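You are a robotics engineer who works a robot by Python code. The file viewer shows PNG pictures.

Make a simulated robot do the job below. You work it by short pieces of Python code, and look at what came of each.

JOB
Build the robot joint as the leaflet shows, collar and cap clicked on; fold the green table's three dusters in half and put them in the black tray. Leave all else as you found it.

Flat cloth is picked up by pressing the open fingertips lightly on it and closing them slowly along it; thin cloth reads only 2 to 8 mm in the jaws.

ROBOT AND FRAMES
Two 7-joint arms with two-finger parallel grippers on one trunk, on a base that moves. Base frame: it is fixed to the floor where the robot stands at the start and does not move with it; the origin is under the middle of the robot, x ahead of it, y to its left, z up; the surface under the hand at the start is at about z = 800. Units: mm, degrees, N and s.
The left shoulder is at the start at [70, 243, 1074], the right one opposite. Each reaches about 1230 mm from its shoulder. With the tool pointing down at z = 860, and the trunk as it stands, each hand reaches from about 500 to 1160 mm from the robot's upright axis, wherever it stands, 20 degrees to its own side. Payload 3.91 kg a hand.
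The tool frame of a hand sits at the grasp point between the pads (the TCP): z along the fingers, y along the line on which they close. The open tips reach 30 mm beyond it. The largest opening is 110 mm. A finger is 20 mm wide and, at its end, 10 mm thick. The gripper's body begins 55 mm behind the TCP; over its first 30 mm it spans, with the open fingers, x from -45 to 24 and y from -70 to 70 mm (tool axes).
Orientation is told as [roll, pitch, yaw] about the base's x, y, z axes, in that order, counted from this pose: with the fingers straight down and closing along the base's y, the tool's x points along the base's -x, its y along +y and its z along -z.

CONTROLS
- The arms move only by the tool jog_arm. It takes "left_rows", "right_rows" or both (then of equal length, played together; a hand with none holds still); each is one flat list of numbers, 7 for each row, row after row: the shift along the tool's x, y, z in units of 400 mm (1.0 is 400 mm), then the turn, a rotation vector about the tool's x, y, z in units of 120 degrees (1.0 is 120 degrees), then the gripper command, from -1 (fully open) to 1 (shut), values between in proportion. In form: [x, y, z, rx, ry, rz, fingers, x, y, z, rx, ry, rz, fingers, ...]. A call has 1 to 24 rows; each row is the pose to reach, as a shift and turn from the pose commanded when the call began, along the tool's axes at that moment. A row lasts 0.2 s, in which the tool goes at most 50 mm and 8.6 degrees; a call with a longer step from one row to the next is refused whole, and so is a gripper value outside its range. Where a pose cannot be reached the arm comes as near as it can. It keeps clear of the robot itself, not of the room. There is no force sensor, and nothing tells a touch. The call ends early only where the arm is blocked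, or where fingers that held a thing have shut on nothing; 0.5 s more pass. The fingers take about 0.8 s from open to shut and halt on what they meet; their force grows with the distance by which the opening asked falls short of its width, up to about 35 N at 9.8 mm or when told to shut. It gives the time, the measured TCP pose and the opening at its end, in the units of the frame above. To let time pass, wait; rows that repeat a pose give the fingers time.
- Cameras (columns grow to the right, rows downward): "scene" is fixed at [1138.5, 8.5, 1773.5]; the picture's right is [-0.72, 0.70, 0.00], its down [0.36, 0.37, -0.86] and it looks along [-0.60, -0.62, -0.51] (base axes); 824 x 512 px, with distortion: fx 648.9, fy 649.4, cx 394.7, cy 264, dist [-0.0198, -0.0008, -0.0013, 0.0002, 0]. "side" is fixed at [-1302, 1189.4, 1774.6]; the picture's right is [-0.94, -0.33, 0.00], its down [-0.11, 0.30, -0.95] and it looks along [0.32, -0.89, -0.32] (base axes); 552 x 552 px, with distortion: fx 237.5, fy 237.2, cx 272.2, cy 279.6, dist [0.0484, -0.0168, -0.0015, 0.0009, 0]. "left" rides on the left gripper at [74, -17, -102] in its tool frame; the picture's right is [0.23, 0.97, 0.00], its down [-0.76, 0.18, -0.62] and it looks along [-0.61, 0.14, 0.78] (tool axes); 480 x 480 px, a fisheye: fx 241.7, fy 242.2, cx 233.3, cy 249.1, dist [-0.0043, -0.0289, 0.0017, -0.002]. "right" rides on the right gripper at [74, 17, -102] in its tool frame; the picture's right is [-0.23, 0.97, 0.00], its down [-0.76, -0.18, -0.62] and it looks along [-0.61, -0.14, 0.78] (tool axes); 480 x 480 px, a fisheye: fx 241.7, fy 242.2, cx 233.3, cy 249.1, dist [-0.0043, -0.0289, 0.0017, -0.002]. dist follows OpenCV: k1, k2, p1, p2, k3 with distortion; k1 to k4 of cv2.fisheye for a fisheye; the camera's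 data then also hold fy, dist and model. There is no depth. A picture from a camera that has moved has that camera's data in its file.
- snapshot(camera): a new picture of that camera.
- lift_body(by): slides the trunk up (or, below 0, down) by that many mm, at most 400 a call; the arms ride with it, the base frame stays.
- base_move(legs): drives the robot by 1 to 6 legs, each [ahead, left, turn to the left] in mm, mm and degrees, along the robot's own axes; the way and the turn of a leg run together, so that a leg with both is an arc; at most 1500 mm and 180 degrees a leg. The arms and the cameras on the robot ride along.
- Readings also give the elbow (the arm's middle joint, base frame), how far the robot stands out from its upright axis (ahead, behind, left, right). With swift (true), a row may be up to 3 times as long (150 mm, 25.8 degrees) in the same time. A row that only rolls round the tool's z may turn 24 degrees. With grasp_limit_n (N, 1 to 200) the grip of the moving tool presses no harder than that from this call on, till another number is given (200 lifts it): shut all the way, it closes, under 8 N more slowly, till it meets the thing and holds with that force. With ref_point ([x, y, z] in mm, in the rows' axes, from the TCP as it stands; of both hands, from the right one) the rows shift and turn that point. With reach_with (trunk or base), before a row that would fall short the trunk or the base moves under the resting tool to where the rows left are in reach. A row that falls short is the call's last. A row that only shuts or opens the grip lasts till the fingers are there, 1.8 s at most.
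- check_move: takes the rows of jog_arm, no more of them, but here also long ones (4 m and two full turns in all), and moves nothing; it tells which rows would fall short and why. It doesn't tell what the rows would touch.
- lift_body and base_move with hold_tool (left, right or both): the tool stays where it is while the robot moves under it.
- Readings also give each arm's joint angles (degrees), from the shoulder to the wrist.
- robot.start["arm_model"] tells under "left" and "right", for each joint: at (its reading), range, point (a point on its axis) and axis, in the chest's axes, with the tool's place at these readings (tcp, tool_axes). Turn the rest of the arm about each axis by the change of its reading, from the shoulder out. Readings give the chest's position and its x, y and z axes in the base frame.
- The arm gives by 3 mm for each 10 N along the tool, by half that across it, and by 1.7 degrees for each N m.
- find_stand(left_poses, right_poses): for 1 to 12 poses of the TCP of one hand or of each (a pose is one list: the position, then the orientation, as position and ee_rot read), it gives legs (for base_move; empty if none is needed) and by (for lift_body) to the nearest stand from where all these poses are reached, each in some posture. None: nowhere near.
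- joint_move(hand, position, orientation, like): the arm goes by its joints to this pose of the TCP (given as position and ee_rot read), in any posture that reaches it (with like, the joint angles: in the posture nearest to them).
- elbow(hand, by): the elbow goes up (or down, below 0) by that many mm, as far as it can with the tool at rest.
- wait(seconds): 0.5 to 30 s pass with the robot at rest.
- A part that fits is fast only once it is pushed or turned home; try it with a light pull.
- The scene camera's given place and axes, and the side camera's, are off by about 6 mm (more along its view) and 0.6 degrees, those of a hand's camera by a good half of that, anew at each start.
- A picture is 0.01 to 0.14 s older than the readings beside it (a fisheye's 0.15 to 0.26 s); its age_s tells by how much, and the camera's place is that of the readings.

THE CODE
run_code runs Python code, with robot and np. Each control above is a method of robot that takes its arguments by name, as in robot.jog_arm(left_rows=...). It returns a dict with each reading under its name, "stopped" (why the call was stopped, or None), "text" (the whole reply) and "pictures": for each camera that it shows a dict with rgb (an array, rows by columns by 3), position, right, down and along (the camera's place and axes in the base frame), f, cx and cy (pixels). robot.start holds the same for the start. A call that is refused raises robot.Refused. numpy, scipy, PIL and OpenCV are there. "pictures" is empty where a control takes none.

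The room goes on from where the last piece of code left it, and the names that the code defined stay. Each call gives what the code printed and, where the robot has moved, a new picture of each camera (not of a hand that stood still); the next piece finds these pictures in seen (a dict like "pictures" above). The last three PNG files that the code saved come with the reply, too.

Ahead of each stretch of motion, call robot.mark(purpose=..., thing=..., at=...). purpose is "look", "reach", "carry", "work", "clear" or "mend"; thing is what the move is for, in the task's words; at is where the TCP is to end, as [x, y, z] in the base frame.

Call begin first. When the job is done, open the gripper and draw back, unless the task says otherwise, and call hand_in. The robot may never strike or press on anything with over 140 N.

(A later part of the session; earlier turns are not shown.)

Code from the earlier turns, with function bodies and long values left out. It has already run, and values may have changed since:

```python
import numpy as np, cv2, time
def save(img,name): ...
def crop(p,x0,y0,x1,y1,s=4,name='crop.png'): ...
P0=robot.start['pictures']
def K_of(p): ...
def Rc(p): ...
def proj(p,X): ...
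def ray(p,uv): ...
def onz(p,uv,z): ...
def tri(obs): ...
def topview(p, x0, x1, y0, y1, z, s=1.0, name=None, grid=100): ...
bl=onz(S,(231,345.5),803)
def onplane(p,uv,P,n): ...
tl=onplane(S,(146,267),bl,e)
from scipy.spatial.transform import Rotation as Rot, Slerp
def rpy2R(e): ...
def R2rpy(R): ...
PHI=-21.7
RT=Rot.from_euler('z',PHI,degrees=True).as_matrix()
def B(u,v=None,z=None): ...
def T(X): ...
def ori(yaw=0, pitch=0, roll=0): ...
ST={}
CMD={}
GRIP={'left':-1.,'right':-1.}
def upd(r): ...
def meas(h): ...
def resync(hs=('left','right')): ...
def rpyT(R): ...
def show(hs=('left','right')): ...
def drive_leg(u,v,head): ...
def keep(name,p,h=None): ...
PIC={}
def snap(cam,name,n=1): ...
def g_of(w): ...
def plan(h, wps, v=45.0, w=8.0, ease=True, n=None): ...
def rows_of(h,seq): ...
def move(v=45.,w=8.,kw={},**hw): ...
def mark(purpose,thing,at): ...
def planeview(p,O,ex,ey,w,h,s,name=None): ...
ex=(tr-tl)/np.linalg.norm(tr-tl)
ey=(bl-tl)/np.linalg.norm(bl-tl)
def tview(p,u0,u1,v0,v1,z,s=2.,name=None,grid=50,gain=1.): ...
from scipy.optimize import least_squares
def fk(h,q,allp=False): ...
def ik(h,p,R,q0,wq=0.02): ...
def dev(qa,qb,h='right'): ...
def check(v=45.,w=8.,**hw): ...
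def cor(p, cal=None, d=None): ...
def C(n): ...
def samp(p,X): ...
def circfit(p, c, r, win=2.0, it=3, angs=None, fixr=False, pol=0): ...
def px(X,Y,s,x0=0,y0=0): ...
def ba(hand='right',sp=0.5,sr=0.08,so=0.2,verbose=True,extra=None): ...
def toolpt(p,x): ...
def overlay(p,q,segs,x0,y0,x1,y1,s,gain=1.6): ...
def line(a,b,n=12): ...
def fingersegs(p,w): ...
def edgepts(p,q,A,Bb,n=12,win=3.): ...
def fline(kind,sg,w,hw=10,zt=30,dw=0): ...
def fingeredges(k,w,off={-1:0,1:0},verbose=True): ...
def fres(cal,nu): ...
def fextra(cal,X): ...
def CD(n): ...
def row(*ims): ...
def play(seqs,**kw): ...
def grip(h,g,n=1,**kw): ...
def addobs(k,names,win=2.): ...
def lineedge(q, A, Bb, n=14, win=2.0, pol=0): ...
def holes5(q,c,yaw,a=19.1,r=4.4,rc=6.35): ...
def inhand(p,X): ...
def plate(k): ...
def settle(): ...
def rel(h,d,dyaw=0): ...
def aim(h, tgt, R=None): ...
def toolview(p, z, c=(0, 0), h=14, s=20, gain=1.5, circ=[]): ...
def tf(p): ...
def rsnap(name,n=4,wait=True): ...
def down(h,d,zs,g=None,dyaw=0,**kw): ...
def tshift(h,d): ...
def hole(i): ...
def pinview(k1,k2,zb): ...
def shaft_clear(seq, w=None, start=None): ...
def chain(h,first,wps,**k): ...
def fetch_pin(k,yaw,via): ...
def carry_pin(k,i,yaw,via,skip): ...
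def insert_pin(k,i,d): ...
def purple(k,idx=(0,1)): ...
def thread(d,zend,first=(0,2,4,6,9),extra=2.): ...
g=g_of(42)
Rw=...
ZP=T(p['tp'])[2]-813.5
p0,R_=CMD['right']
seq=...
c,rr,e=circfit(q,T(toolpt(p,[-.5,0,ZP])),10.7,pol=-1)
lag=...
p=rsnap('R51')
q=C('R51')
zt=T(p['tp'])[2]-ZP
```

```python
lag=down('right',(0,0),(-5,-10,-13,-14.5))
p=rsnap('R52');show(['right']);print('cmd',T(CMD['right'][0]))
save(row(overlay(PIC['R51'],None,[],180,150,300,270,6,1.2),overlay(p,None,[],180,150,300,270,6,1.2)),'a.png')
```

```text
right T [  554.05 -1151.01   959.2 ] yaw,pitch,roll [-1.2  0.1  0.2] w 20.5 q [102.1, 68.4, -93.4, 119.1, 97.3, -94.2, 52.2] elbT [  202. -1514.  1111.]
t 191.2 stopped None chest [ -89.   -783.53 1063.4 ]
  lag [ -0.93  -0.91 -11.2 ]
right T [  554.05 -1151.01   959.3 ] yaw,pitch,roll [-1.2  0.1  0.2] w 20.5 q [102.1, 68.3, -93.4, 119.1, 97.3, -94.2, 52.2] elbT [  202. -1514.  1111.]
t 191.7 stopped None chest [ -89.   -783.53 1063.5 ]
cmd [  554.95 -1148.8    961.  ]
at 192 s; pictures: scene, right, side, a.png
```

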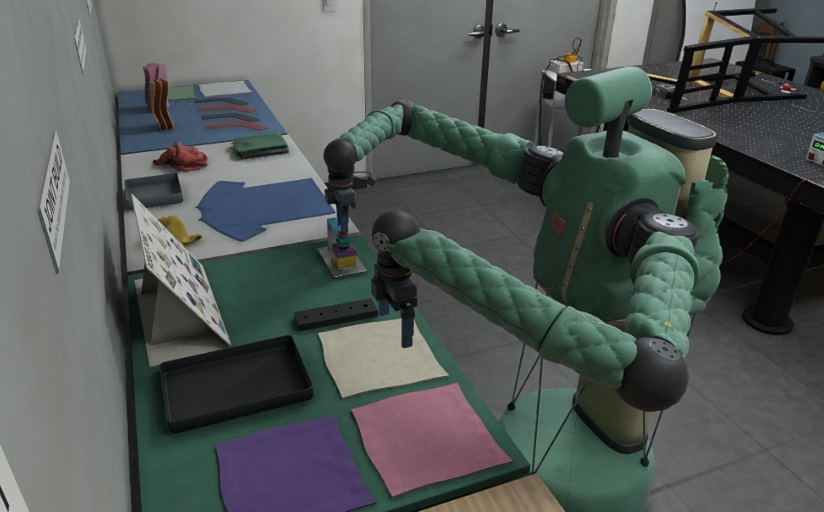

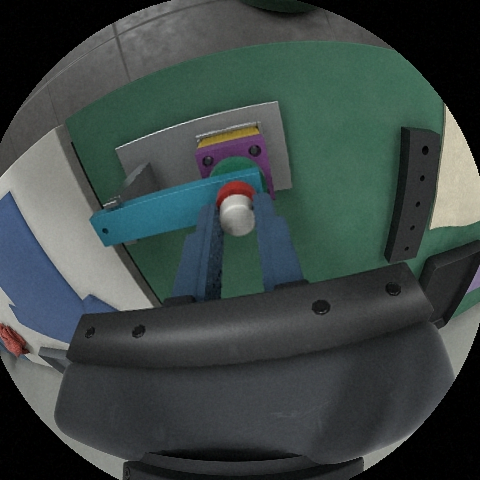

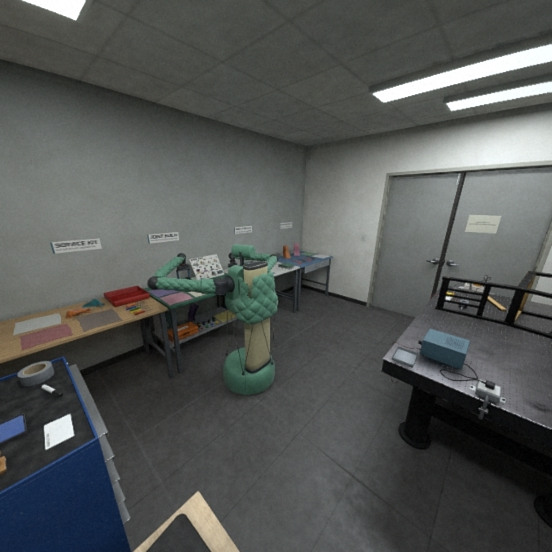

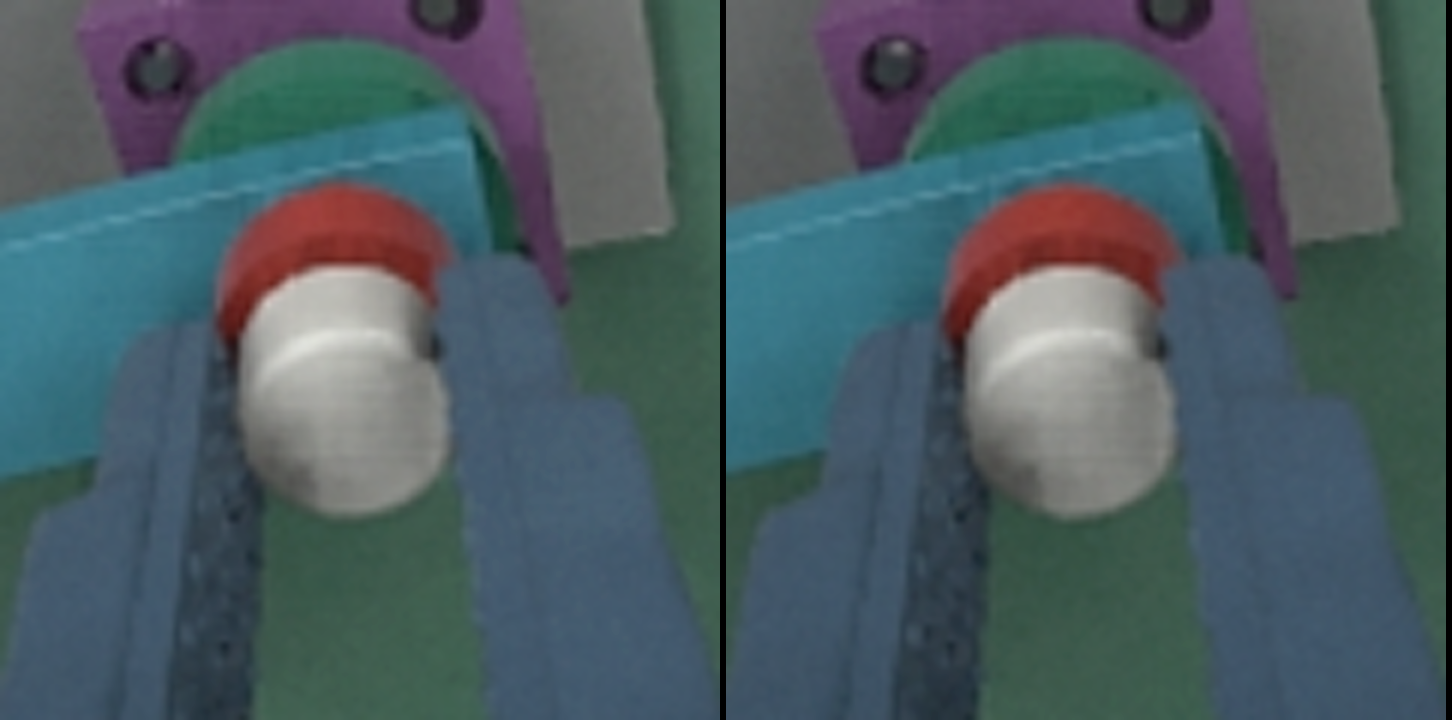

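```python
for k in ('R50','R51','R52'):
    p=PIC[k];q=C(k);z=T(p['tp'])[2]
    zc=908.1 if k=='R50' else z-47.8
    a=circfit(q,[555,-1150.7,zc],14.05,pol=0,win=2,angs=np.arange(130,215,5),fixr=True)[0]
    b=circfit(q,[555,-1150.7,z-ZP-13.5],11,pol=0,win=1.5,angs=np.arange(115,230,5),fixr=True)[0]
    l=lineedge(q,(539.5,-1160,908.1),(538,-1220,908.1),win=2.5)
    print(k,z,'collar rim in hand',inhand(p,a),'cap rim in hand',inhand(p,b),'link',l)
```

```text
R50 966.1190081136748 collar rim in hand [-1.17  0.59 58.02] cap rim in hand [-0.83 -0.21 34.29] link (array([  538.58, -1190.  ,   908.1 ]), np.float64(-92.05927618310551), 0.12685685892259183)
R51 955.9040321879322 collar rim in hand [-0.57 -0.3  47.8 ] cap rim in hand [-0.87 -0.18 34.29] link (array([  538.77, -1190.  ,   908.1 ]), np.float64(-92.19313675795603), 0.11062563001408529)
R52 959.2958470353565 collar rim in hand [-0.7  -0.27 47.8 ] cap rim in hand [-0.91 -0.19 34.29] link (array([  538.8, -1190. ,   908.1]), np.float64(-92.51568169865453), 0.18491725861343628)
at 192 s; pictures: none, as the robot has not moved
```

```python
lag=down('right',(0,0),(2,4,4.5))
p0,R_=CMD['right'];g=g_of(36)
mark('clear','white cap',B(590,-1085,1010))
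seq=[(p0+[0,0,1],R_,g_of(30)),(p0+[0,0,2],R_,g),(p0+[0,0,12],R_,g),(p0+[0,0,30],R_,g),(p0+B(15,25,48),R_,g_of(45)),(p0+B(32,58,52),R_,g_of(56)),(p0+B(36,68,52),R_,g_of(60))]
r=play({'right':seq});p=rsnap('R53',6);show()
crop(p,40,60,280,260,6,'a.png');sn=snap('scene','S4',6);crop(sn,305,200,385,290,10,'b.png')
```

```text
right T [  553.95 -1151.05   956.1 ] yaw,pitch,roll [-1.2  0.1  0.2] w 20.5 q [101.8, 68.4, -93.5, 119.1, 97.0, -93.9, 52.2] elbT [  202. -1514.  1110.]
t 192.5 stopped None chest [ -89.39 -783.37 1063.6 ]
  lag [-0.09 -0.04  1.3 ]
left T [ 638.54 -560.63 1026.7 ] yaw,pitch,roll [ 0.2 -0.1  0.2] w 110.2 q [95.2, 48.5, -79.0, 107.5, -82.6, 103.0, -119.8] elbT [ 354. -158. 1106.]
right T [  590.55 -1082.89  1007.4 ] yaw,pitch,roll [-1.2 -0.1  0.1] w 59.8 q [104.4, 59.4, -91.8, 114.4, 100.9, -96.3, 56.8] elbT [  271. -1471.  1140.]
t 195.5 stopped None chest [ -88.77 -783.01 1063.5 ]
at 195 s; pictures: scene, right, side, a.png, b.png
```

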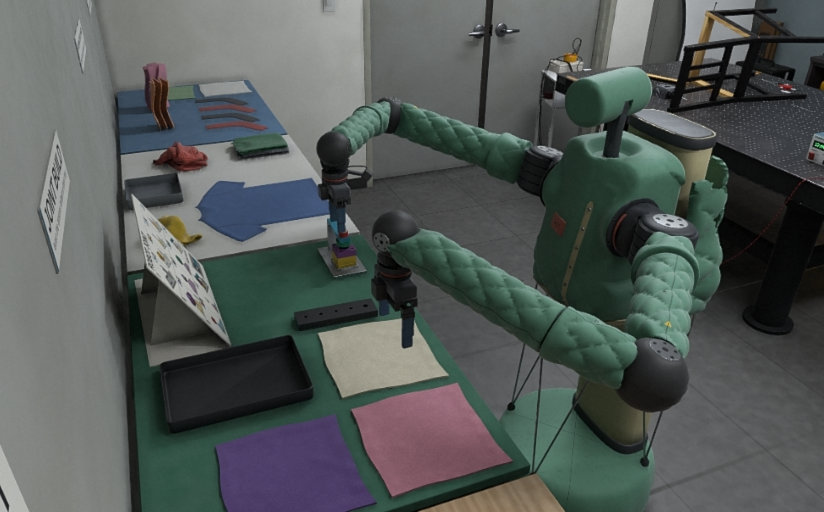

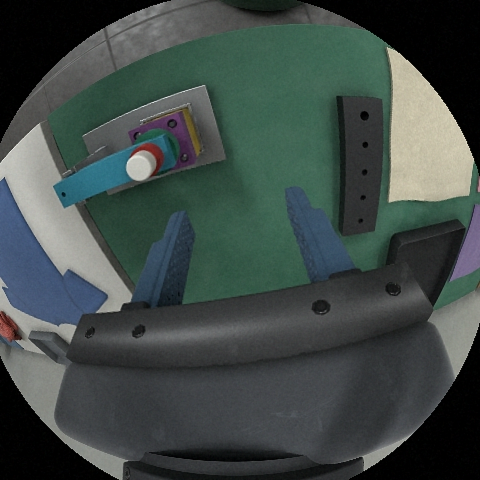

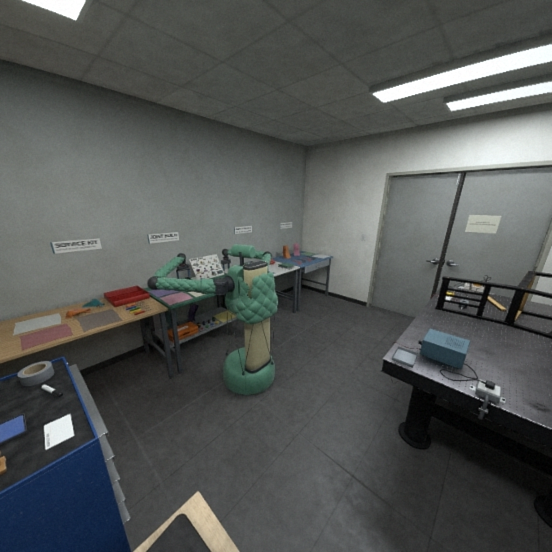

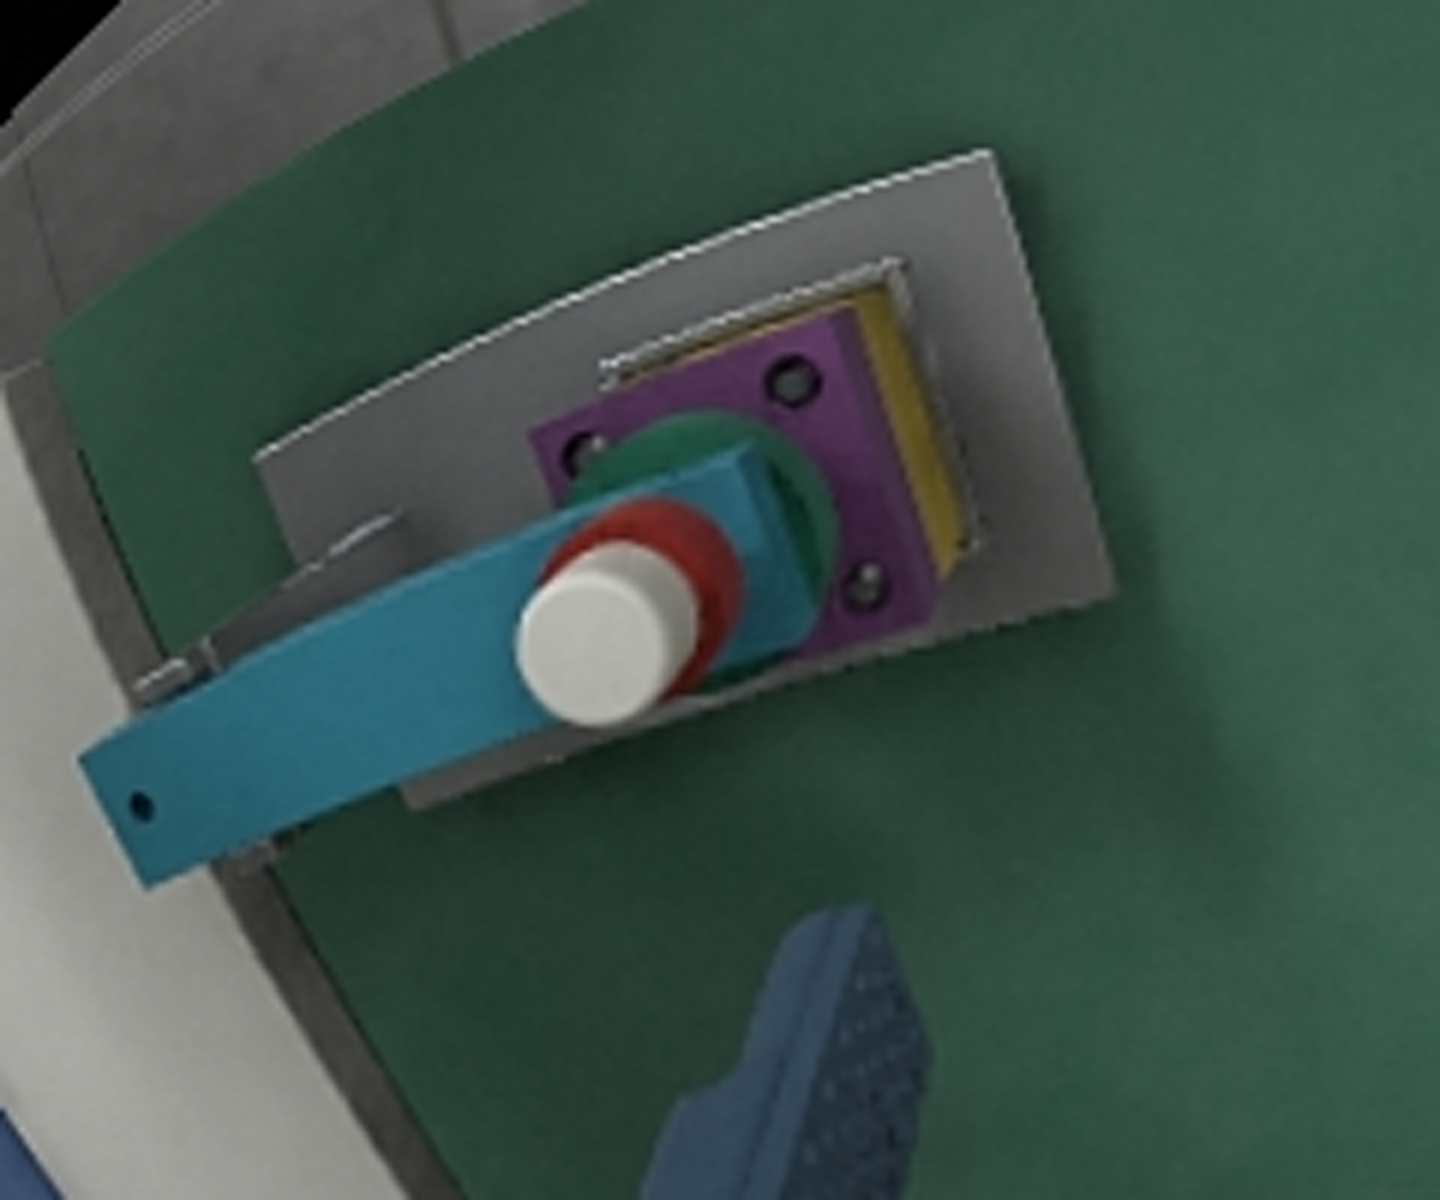

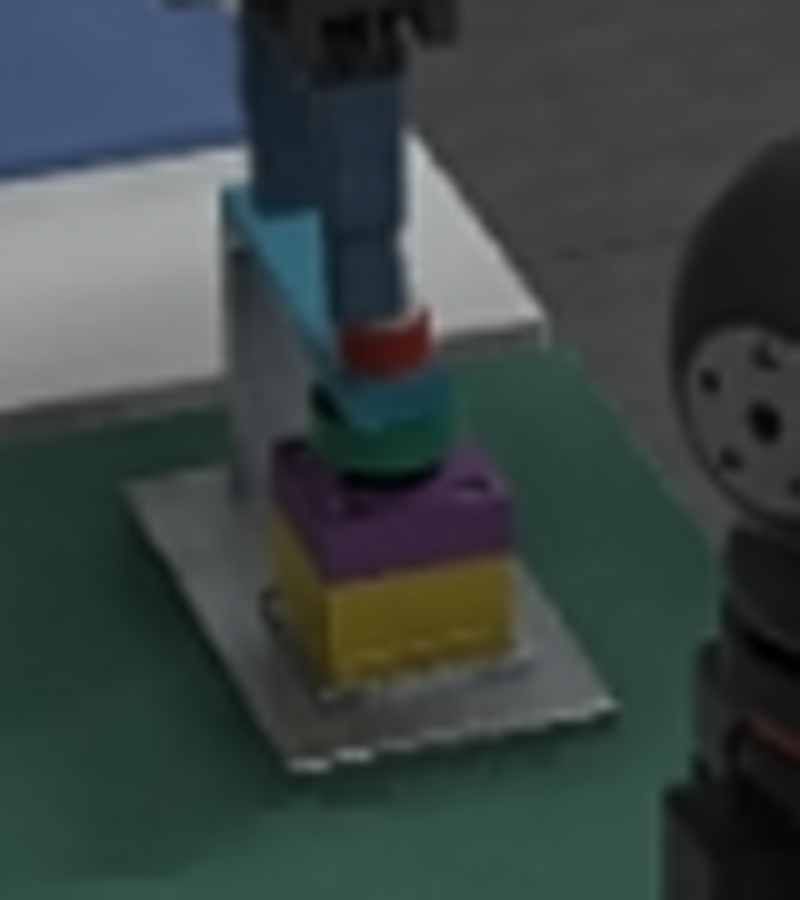

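```python
S=P0['scene'];S1=PIC['S1']
# known points in the start scene picture (from the 4x crop at 110,180)
kp=[((823.1,-949,839.5),px(639,529,4,110,180)),((796.2,-1205.5,820),px(597,357,4,110,180)),((682,-1112.8,812),px(785,397,4,110,180)),((620.3,-1009.9,812),px(914,452,4,110,180)),((505.8,-907.8,814.2),px(1125,491,4,110,180)),((867.7,-1184,810),px(505,403,4,110,180)),((560.2,-1046.3,813.5),px(978,407,4,110,180)),((577,-912.5,905),px(1019,392,4,110,180))]
R0p=dict(P0['right']);R0p['hand']='right';R0p['tp']=np.array(robot.start['right_position']);R0p['tR']=rpy2R(robot.start['right_ee_rot']);PIC['R0']=R0p
ZC=803
pk=[(T(onz(C('R0'),a,ZC)),b) for a,b in [(px(729,757,4,60,10),px(818,591,3,120,300)),(px(123,695,4,60,10),px(693,328,3,120,300)),(px(873,95,4,60,10),px(1178,482,3,120,300)),(px(714,823,4,60,10),px(770,606,3,120,300)),(px(134,766,4,60,10),px(648,343,3,120,300)),(px(47,703,4,60,10),px(666,292,3,120,300))]]
for a,b in pk: print(a)
def scam(p,x):
    q=dict(p);R=Rc(p)@Rot.from_rotvec(np.radians(x[3:])).as_matrix();q['position']=p['position']+x[:3];q['right'],q['down'],q['along']=R.T;return q
allp=kp+pk
f=lambda x:np.r_[(proj(scam(S,x),B(np.array([a for a,b in allp])))-np.array([b for a,b in allp])).ravel()/.4,x/np.array([8,8,8,.6,.6,.6])]
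s=least_squares(f,np.zeros(6),loss='soft_l1',f_scale=2);SC=s.x;print(SC,(s.fun[:-6]*.4).round(1))
def CS(n): return scam(PIC[n],SC)
tview(CS('S1'),440,1160,-930,-270,ZC,1.8,'a.png',gain=1.4)
tview(C('L2'),440,1000,-930,-270,ZC,1.8,'b.png',gain=1.2)
```

```text
[ 744.92 -322.69  803.  ]
[ 738.65 -573.77  803.  ]
[ 491.04 -314.22  803.  ]
[ 774.69 -324.01  803.  ]
[ 772.28 -573.68  803.  ]
[ 742.89 -616.36  803.  ]
[ 3.41 -0.24  8.08  0.27  0.3  -0.05] [ 0.2  0.2 -0.2 -0.   0.1  0.  -0.   0.  -0.1 -0.1 -0.1  0.   0.1 -0.1  0.2  0.2 -0.4  0.5 -0.5  0.   0.1 -0.2  0.4 -0.  -0.3 -0.8  0.3  0.1]
at 195 s; pictures: a.png, b.png
```

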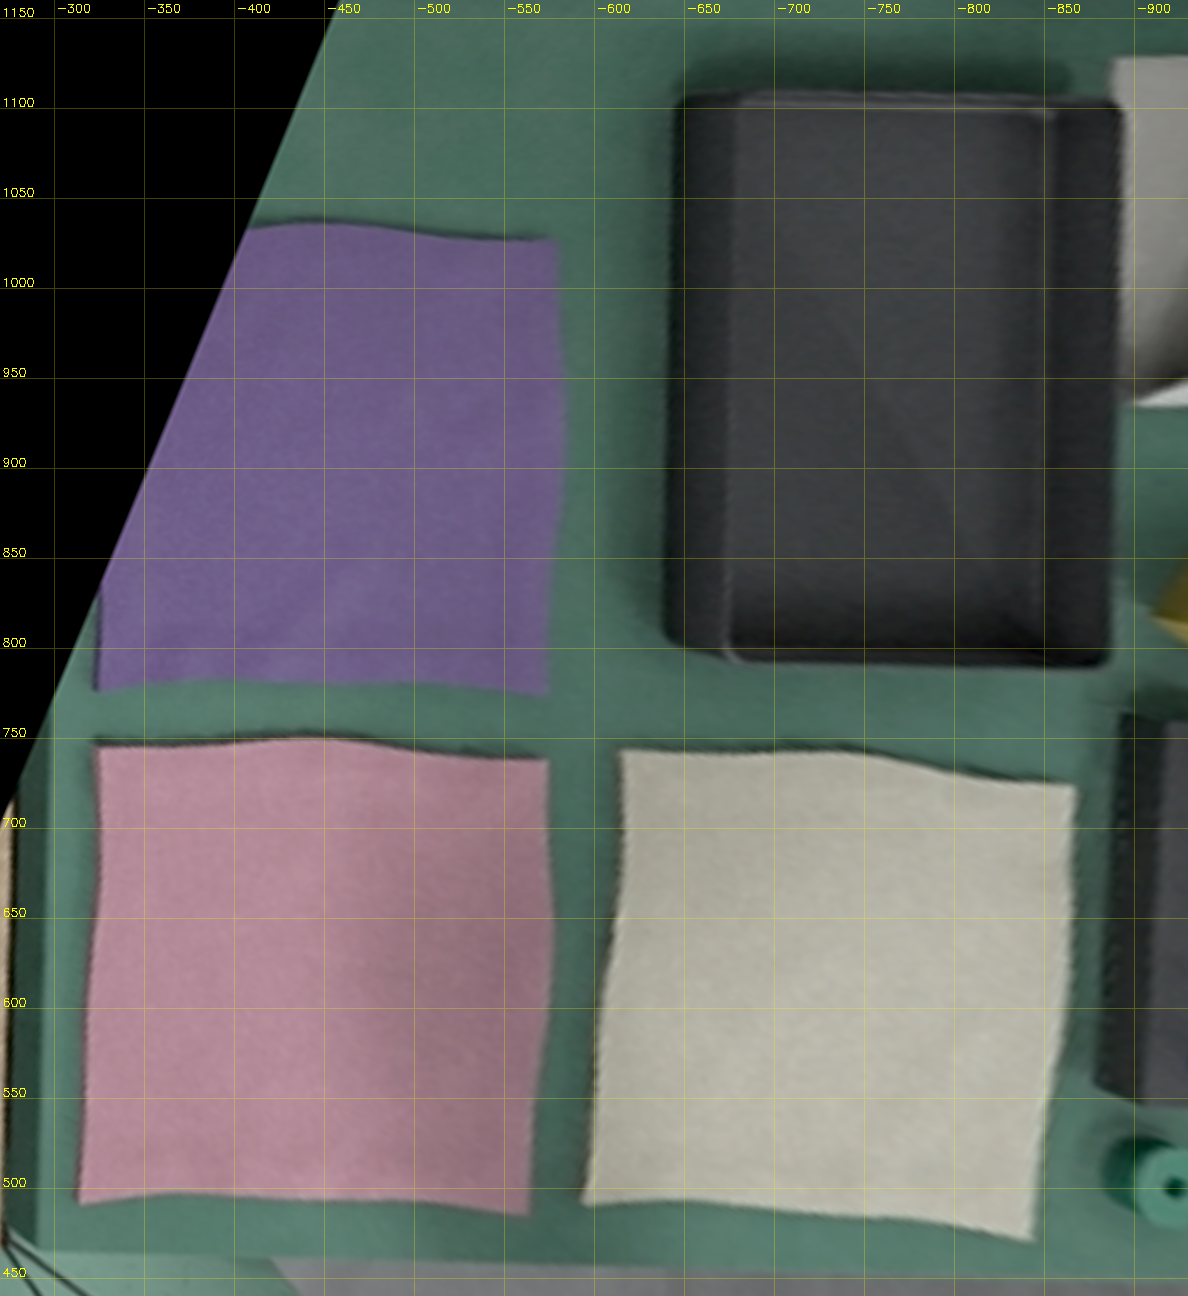

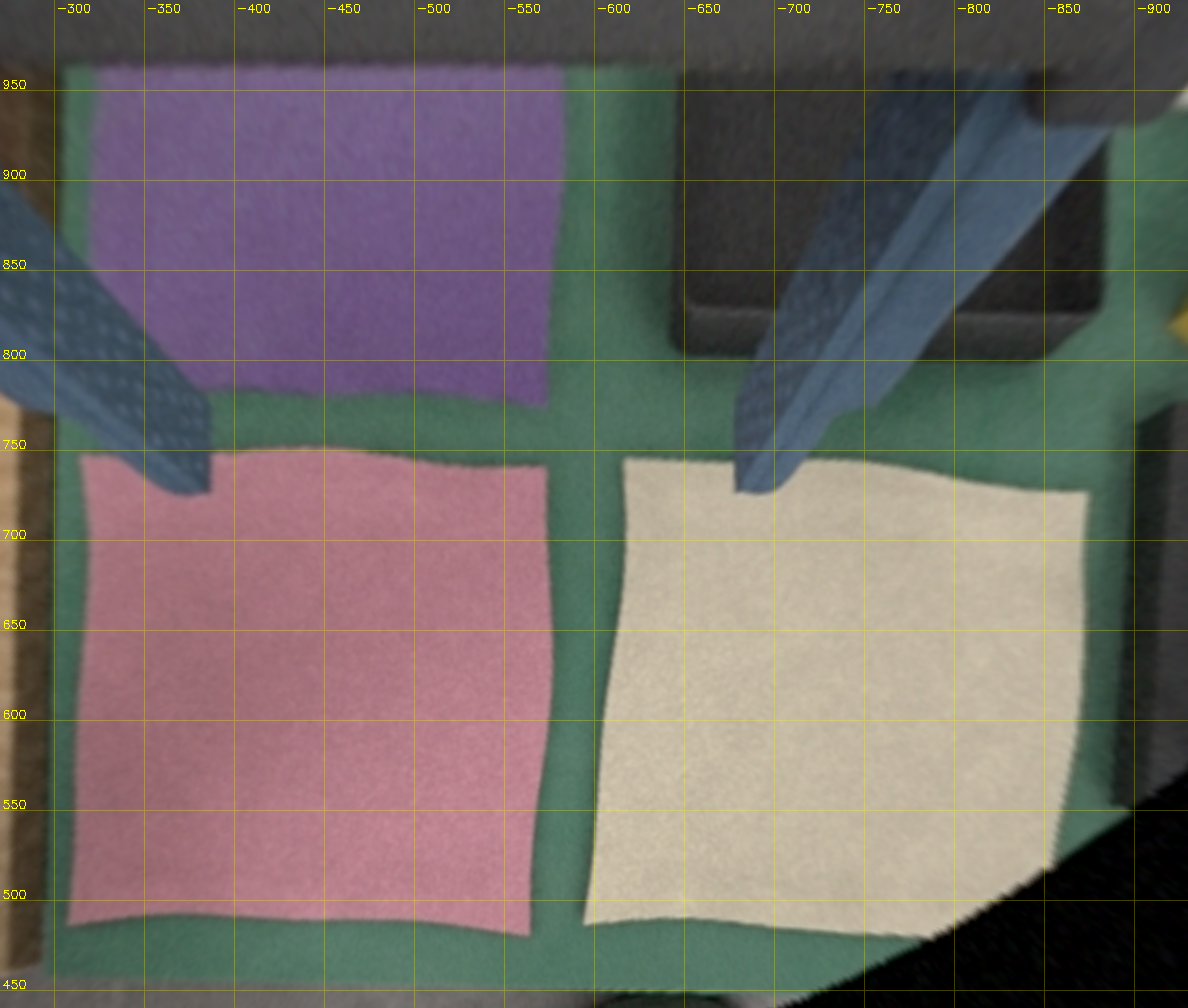

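```python
cur=T(list(ST['robot x, y, heading'][:2])+[0])[:2];print(cur)
def chk(seqs):
    t=robot.check_move(**{h+'_rows':rows_of(h,s) for h,s in seqs.items()})['text'];return t
def test(stand,far,roll,pn=0):
    near='left' if far=='right' else 'right';o=np.r_[cur-np.array(stand),0]
    P=lambda u,v,z,y=0,r=0,p=0:(B(np.array([u,v,z])+o),ori(y,p,r),0.)
    out=[]
    for name,a,b,y in [('beige',(505,-722),(710,-741),-5),('pink',(515,-440),(722,-450),-3),('purple',(800,-450),(1008,-455),-1)]:
        s={near:[P(*a,1000,y,0,pn),P(*a,832,y,0,pn),P(*a,1000,y,0,pn),P(848,-800,1000,0,0,pn),P(848,-790,940,0,roll,pn),P(848,-690,840,0,roll,pn)],
           far:[P(*b,1000,y),P(*b,832,y),P(*b,1000,y),P(1055,-800,1000),P(1055,-790,940,0,roll),P(1055,-690,840,0,roll)]}
        t=chk(s)
        if t!='every row is in reach': out.append(name+': '+t[:330])
    print(stand,far,roll,pn,out if out else 'OK')
for stand,far in [((15,-560),'right'),((15,-640),'right'),((40,-660),'right'),((15,-690),'left'),((40,-640),'left'),((50,-580),'left')]:
    test(stand,far,-25)
print(ori(0,0,-25)[:,2]@RT)
```

```text
[ -98.17 -783.2 ]
(15, -560) right -25 0 OK
(15, -640) right -25 0 OK
(40, -660) right -25 0 OK
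(15, -690) left -25 0 OK
(40, -640) left -25 0 OK
(50, -580) left -25 0 ['beige: left hand would fall short: row 4 (row 4: the arm is stretched; short by 8.0 mm and 0.0 degrees; another posture of the arm reaches the last pose; with reach_with the robot looks for a place from which the rows are in reach)', 'pink: left hand would fall short: row 4 (row 4: joint 2 at its end (1 is at the shoulder); short by 8.0 mm and 0.0 degrees; another posture of the arm reaches the last pose; with reach_with the robot looks for a place from which the rows are in reach)', 'purple: left hand would fall short: row 4 (row 4: joint 2 at its end (1 is at the shoulder); short by 13.0 mm and 0.0 degrees; another posture of the arm reaches the last pose; with reach_with the robot looks for a place from which the rows are in reach)']
[ 0.   -0.42 -0.91]
at 195 s; pictures: scene, side
```

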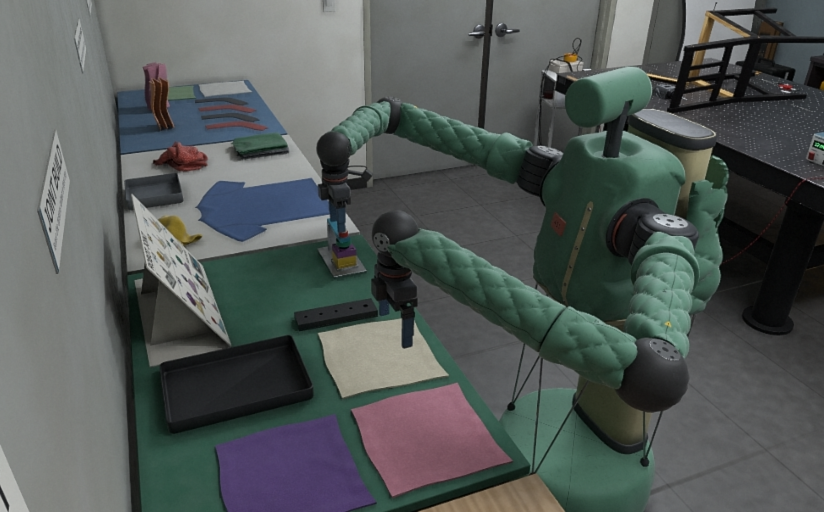

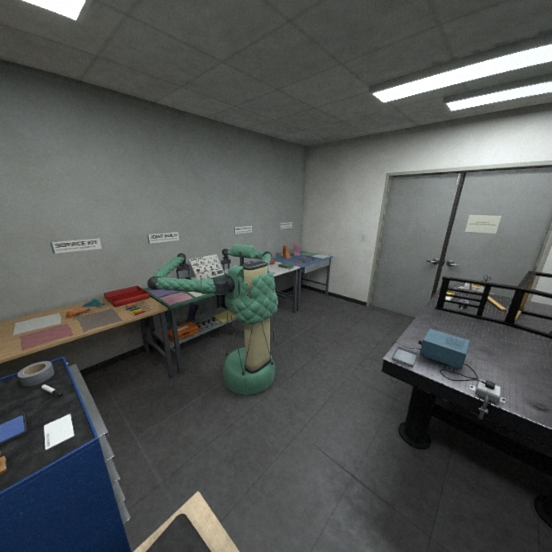

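```python
print(chk({'left':[(B(640,-800,1000),ori(0),0.)],'right':[(B(700,-800,1000),ori(0),0.)]}))
def body(h,q):
    p,R,pts=fk(h,q,True);E,W=pts[3],pts[5]
    sp=[(E+(W-E)*s,48-12*s) for s in np.linspace(0,1,16)]+[(W,43)]+[(p-R[:,2]*z,40) for z in (100,130,160)]
    sp+=[(p+R@np.array([x,y,-72]),22) for x in (-25,5) for y in (-50,0,50)]+[(p+R@np.array([82,17 if h=='right' else -17,-112]),24)]
    return np.array([a for a,b in sp]),np.array([b for a,b in sp])
def gap(a,b): return (np.linalg.norm(a[0][:,None]-b[0][None],axis=2)-a[1][:,None]-b[1][None]).min()
LF=np.array([tl+ex*a+ey*b for a in np.linspace(0,415,20) for b in np.linspace(0,297,20)]);print(T(tl),T(bl))
def test2(stand,far,roll,pn=0,dz=0):
    near='left' if far=='right' else 'right';o=np.r_[cur-np.array(stand),-dz];out=[]
    for a,b,z,r_ in [((505,-722),(710,-741),832,0),((515,-440),(722,-450),832,0),((800,-450),(1008,-455),832,0),((800,-450),(1008,-455),1000,0),((848,-750),(1055,-750),1000,0),((848,-800),(1055,-800),960,roll),((848,-690),(1055,-690),840,roll)]:
        qn,e1=ik(near,B(np.r_[a,z]+o),ori(0,pn,r_),np.array(ST[near+'_joint angles']));qf,e2=ik(far,B(np.r_[b,z]+o),ori(0,0,r_),np.array(ST[far+'_joint angles']))
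        bn,bf=body(near,qn),body(far,qf);lf=(LF+B(o),np.zeros(len(LF)))
        out.append('%d/%d%s'%(gap(bn,bf),min(gap(bn,lf),gap(bf,lf),999),'!' if e1+e2>1 else ''))
    print(stand,far,roll,pn,dz,out)
for stand,far in [((15,-560),'right'),((15,-640),'right'),((40,-680),'right'),((40,-760),'right'),((15,-690),'left'),((40,-640),'left')]:
    test2(stand,far,-25)
```

```text
left hand would fall short: row 1 (row 1: the arm would meet the other arm; short by 33.0 mm and 0.0 degrees; another posture of the arm reaches the last pose; with reach_with the robot looks for a place from which the rows are in reach)
right hand would fall short: row 1 (row 1: the arm would meet the other arm; short by 32.0 mm and 0.0 degrees; another posture of the arm reaches the last pose; with reach_with the robot looks for a place from which the rows are in reach)
[1092.6  -875.76 1059.71] [ 943.57 -877.63  803.  ]
(15, -560) right -25 0 0 ['59/225', '61/352', '56/303', '53/353', '3/55', '4/39', '23/152']
(15, -640) right -25 0 0 ['59/225', '61/342', '50/310', '46/353', '14/55', '14/39', '25/152']
(40, -680) right -25 0 0 ['59/225', '61/325', '62/294', '57/347', '31/55', '31/39', '40/152']
(40, -760) right -25 0 0 ['59/225', '61/326', '42/320!', '43/348!', '36/55', '33/39', '34/152']
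(15, -690) left -25 0 0 ['60/225', '64/358', '16/323', '16/353', '20/55', '24/39', '18/152']
(40, -640) left -25 0 0 ['60/225', '64/336', '33/310', '35/353', '34/55', '39/39', '34/152']
at 195 s; pictures: scene, side
```

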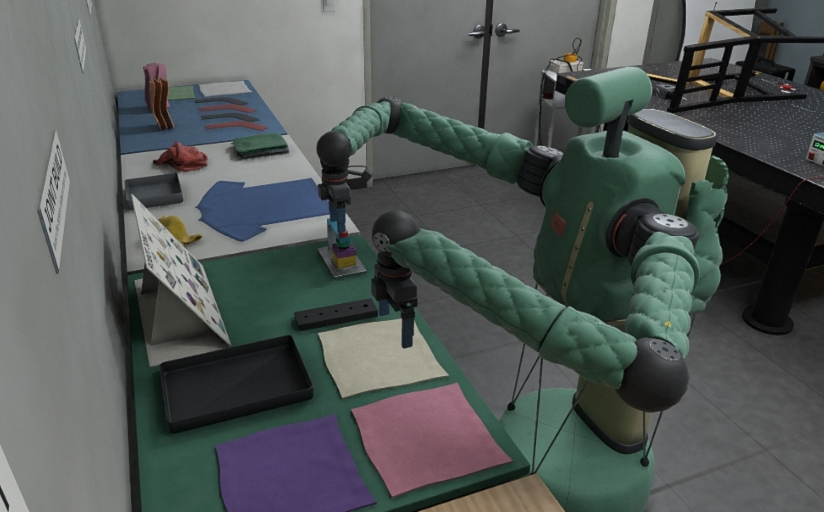

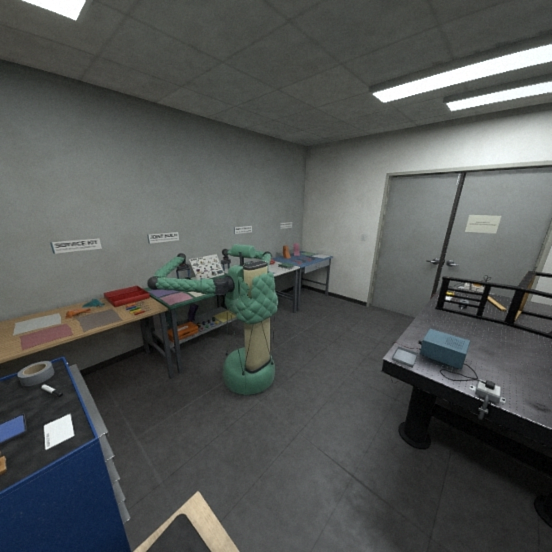

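```python
leg=drive_leg(40,-680,PHI);print(leg)
mark('reach','beige duster',B(719,-742,832))
r=upd(robot.base_move(legs=[leg]));print(r['stopped']);settle();resync();show();cur=T(list(ST['robot x, y, heading'][:2])+[0])[:2];print(cur,ST['robot x, y, heading'])
W0=56
Lw=[(B(560,-640,950),ori(-4),g_of(64)),(B(507,-721,880),ori(-5.3),g_of(W0)),(B(507,-721,850),None,None,20)]
Rw=[(B(722,-800,950),ori(-4),g_of(W0)),(B(719,-741,880),ori(-5.3),g_of(W0)),(B(719,-741,850),None,None,20)]
if check(left=Lw,right=Rw):
    r=move(left=Lw,right=Rw);p=rsnap('R54');pl=snap('left','L3',4);show()
    save(row(tview(C('R54'),440,800,-900,-560,803,2),tview(C('L3'),440,800,-900,-560,803,2)),'a.png')
```

```text
[138.17077526104313, 103.20182512852045, 0.0]
None
left T [ 776.05 -458.56 1026.6 ] yaw,pitch,roll [ 0.2 -0.1  0.2] w 110.2 q [95.2, 48.5, -79.0, 107.5, -82.6, 103.0, -119.8] elbT [ 492.  -56. 1106.]
right T [ 727.51 -980.81 1007.3 ] yaw,pitch,roll [-1.3 -0.1  0.2] w 59.8 q [104.4, 59.4, -91.8, 114.4, 100.9, -96.3, 56.8] elbT [  407. -1369.  1140.]
t 198.3 stopped None chest [  48.43 -680.2  1063.5 ]
[  40.57 -676.12] [-212.3, -643.2, -21.8]
left T [ 507.63 -719.28  850.4 ] yaw,pitch,roll [-5.   0.2 -0.1] w 56.2 q [85.9, 26.3, -88.7, 133.6, -93.8, 92.2, -77.9] elbT [ 608. -230. 1029.]
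right T [ 719.67 -739.62  849.1 ] yaw,pitch,roll [-5.5  0.1 -0.1] w 56.5 q [95.2, 36.6, -98.1, 114.2, 91.1, -83.8, 82.9] elbT [  564. -1215.  1100.]
t 201.9 stopped None chest [  49.1  -680.25 1063.1 ]
left T [ 506.83 -719.17  850.1 ] yaw,pitch,roll [-5.1  0.2 -0.1] w 56.2 q [85.9, 26.3, -88.8, 133.6, -93.8, 92.2, -77.8] elbT [ 608. -230. 1029.]
right T [ 719.62 -739.75  849.2 ] yaw,pitch,roll [-5.5  0.1 -0.1] w 56.5 q [95.2, 36.6, -98.1, 114.2, 91.1, -83.8, 82.9] elbT [  564. -1215.  1100.]
t 202.4 stopped None chest [  49.14 -680.35 1063.1 ]
at 202 s; pictures: scene, right, left, side, a.png
```

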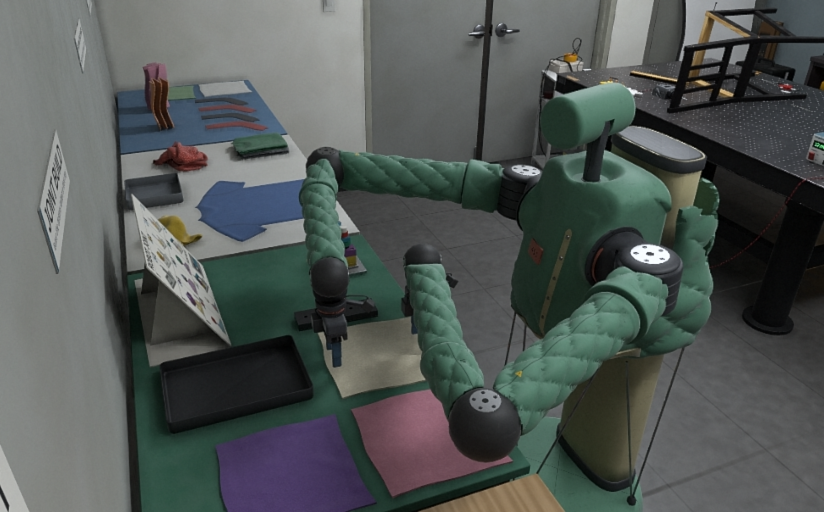

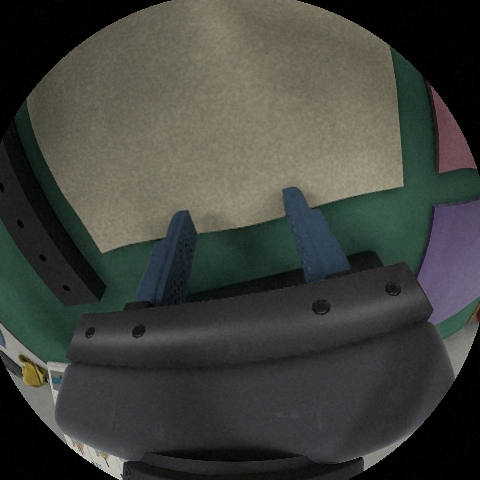

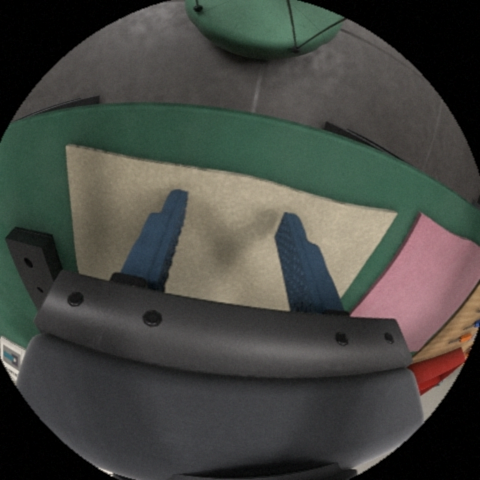

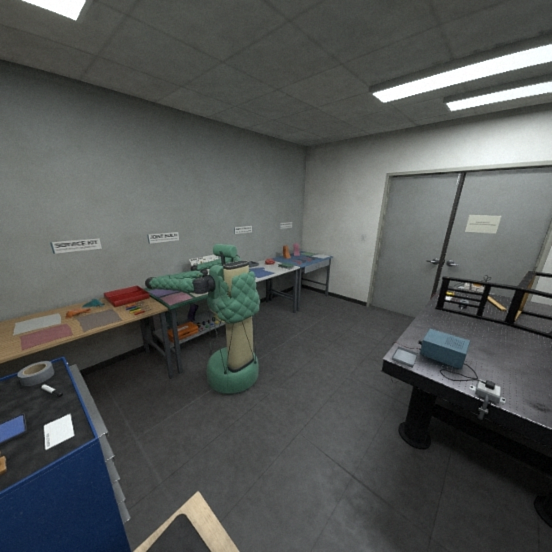

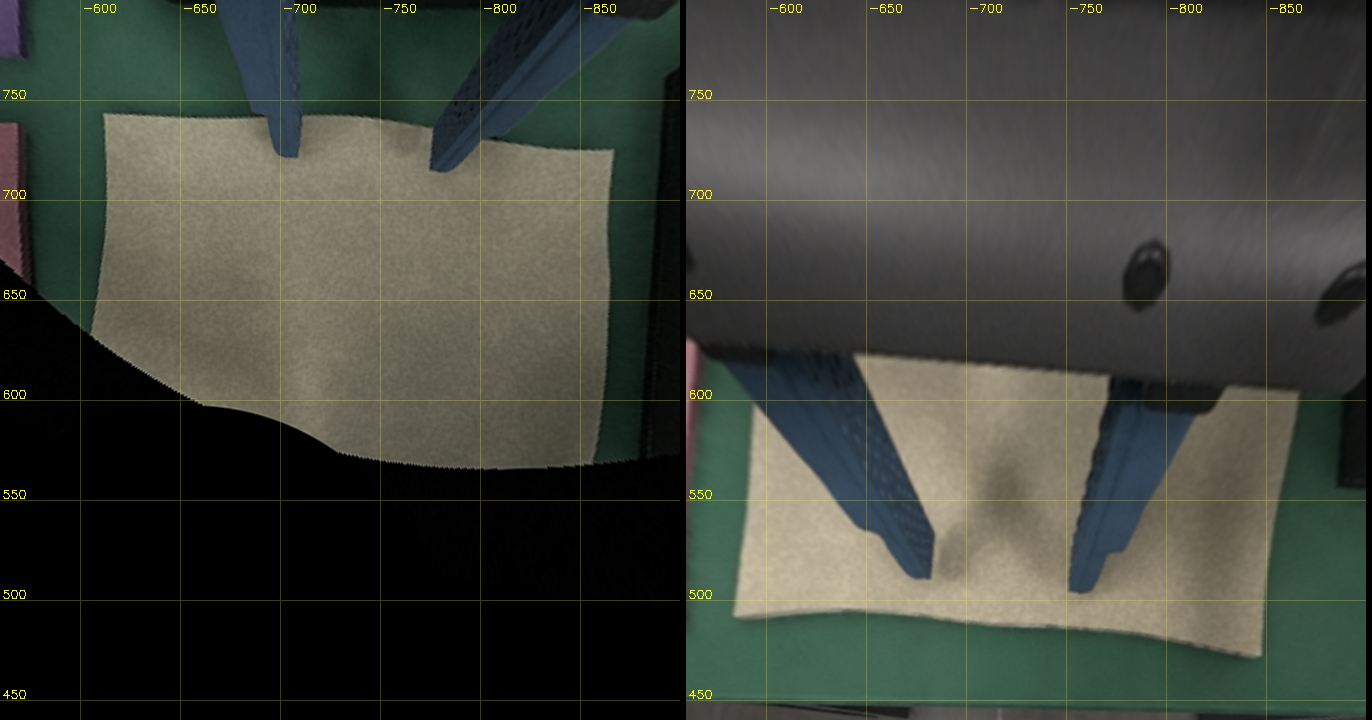

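```python
def both(dl,dr,zs,gs=None,**kw):
    seq={};off={}
    for h,d in(('left',dl),('right',dr)):
        off[h]=T(meas(h)[0])-T(CMD[h][0]);p,R=CMD[h]
        seq[h]=[(p+B(d[0],d[1],0)+np.array([0,0,d[2]*z]),R,GRIP[h] if gs is None else gs[i]) for i,z in enumerate(zs)]
    r=play(seq,**kw);show()
    for h in off: print(h,'lag',T(meas(h)[0])-T(CMD[h][0])-off[h])
    return r
mark('reach','beige duster',B(719.6,-738.7,831))
r=both((0,0,-19.6),(0,1,-18.7),(.35,.65,.85,1.))
```

```text
left T [ 507.01 -719.63  833.7 ] yaw,pitch,roll [-5.   0.3 -0.1] w 56.2 q [84.7, 26.3, -90.0, 133.4, -95.8, 91.7, -78.1] elbT [ 607. -231. 1018.]
right T [ 719.56 -738.8   833.9 ] yaw,pitch,roll [-5.5  0.2  0. ] w 56.5 q [94.0, 36.4, -98.5, 114.0, 89.7, -83.0, 82.9] elbT [  565. -1213.  1090.]
t 203.6 stopped None chest [  48.02 -680.25 1063.4 ]
left lag [ 0.18 -0.46  3.2 ]
right lag [-0.05 -0.05  3.4 ]
at 204 s; pictures: scene, right, left, side
```

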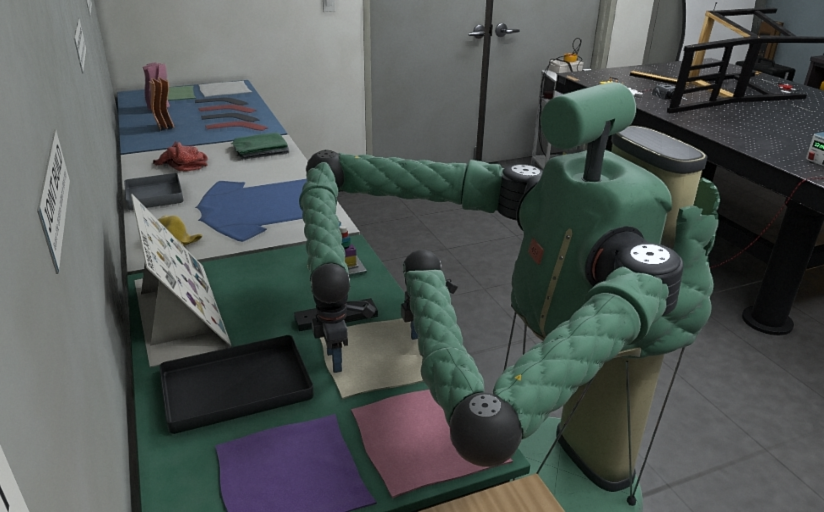

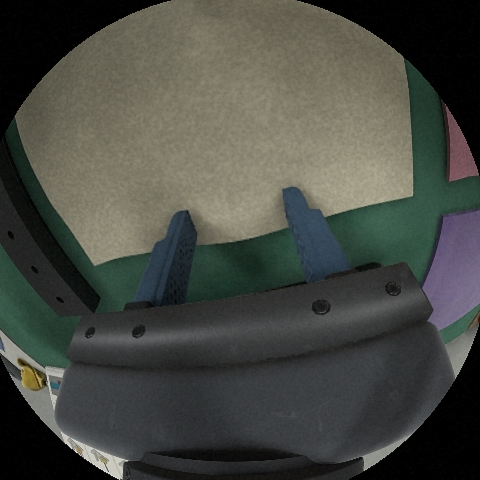

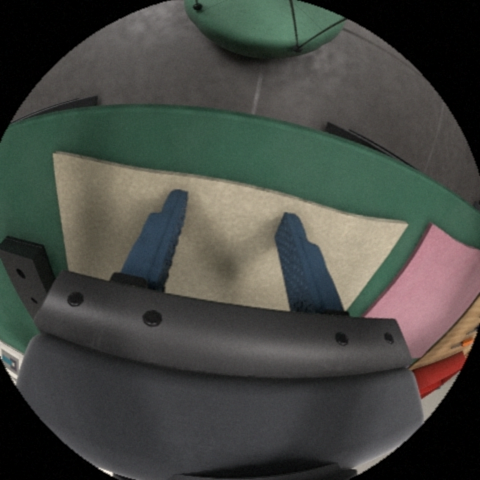

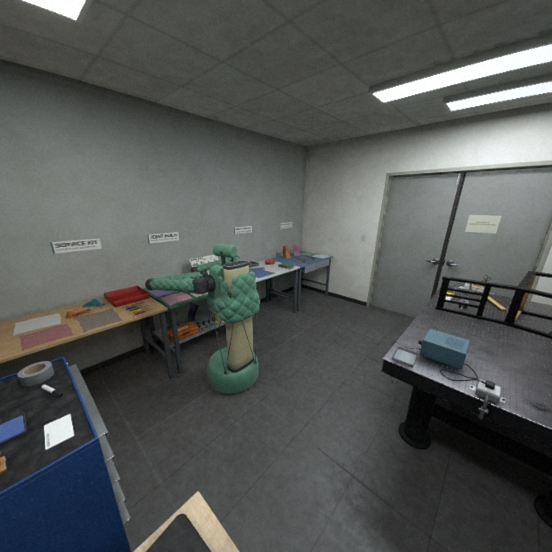

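```python
mark('work','beige duster',B(719.6,-738.7,834))
gs=[g_of(w) for w in (51,45,39,33,27,21,15)]+[1.]
r=both((0,0,1.2),(0,0,1.3),[1.]*8,gs)
p=rsnap('R55');pl=snap('left','L4',2)
save(row(overlay(p,None,[],120,60,360,300,3,1.2),overlay(pl,None,[],110,100,350,320,3,1.2)),'a.png')
```

```text
left T [ 507.07 -720.04  834.  ] yaw,pitch,roll [-5.3  0.3  0.1] w 7.2 q [84.8, 26.2, -90.0, 133.3, -95.7, 91.8, -78.2] elbT [ 608. -232. 1018.]
right T [ 720.01 -738.3   834.  ] yaw,pitch,roll [-5.4 -0.1  0. ] w 4.3 q [93.9, 36.4, -98.3, 113.8, 90.0, -83.1, 82.7] elbT [  566. -1213.  1089.]
t 210.8 stopped None chest [  48.12 -680.21 1063.1 ]
left lag [ 0.05 -0.41 -0.9 ]
right lag [ 0.45  0.5  -1.2 ]
at 211 s; pictures: scene, right, left, side, a.png
```

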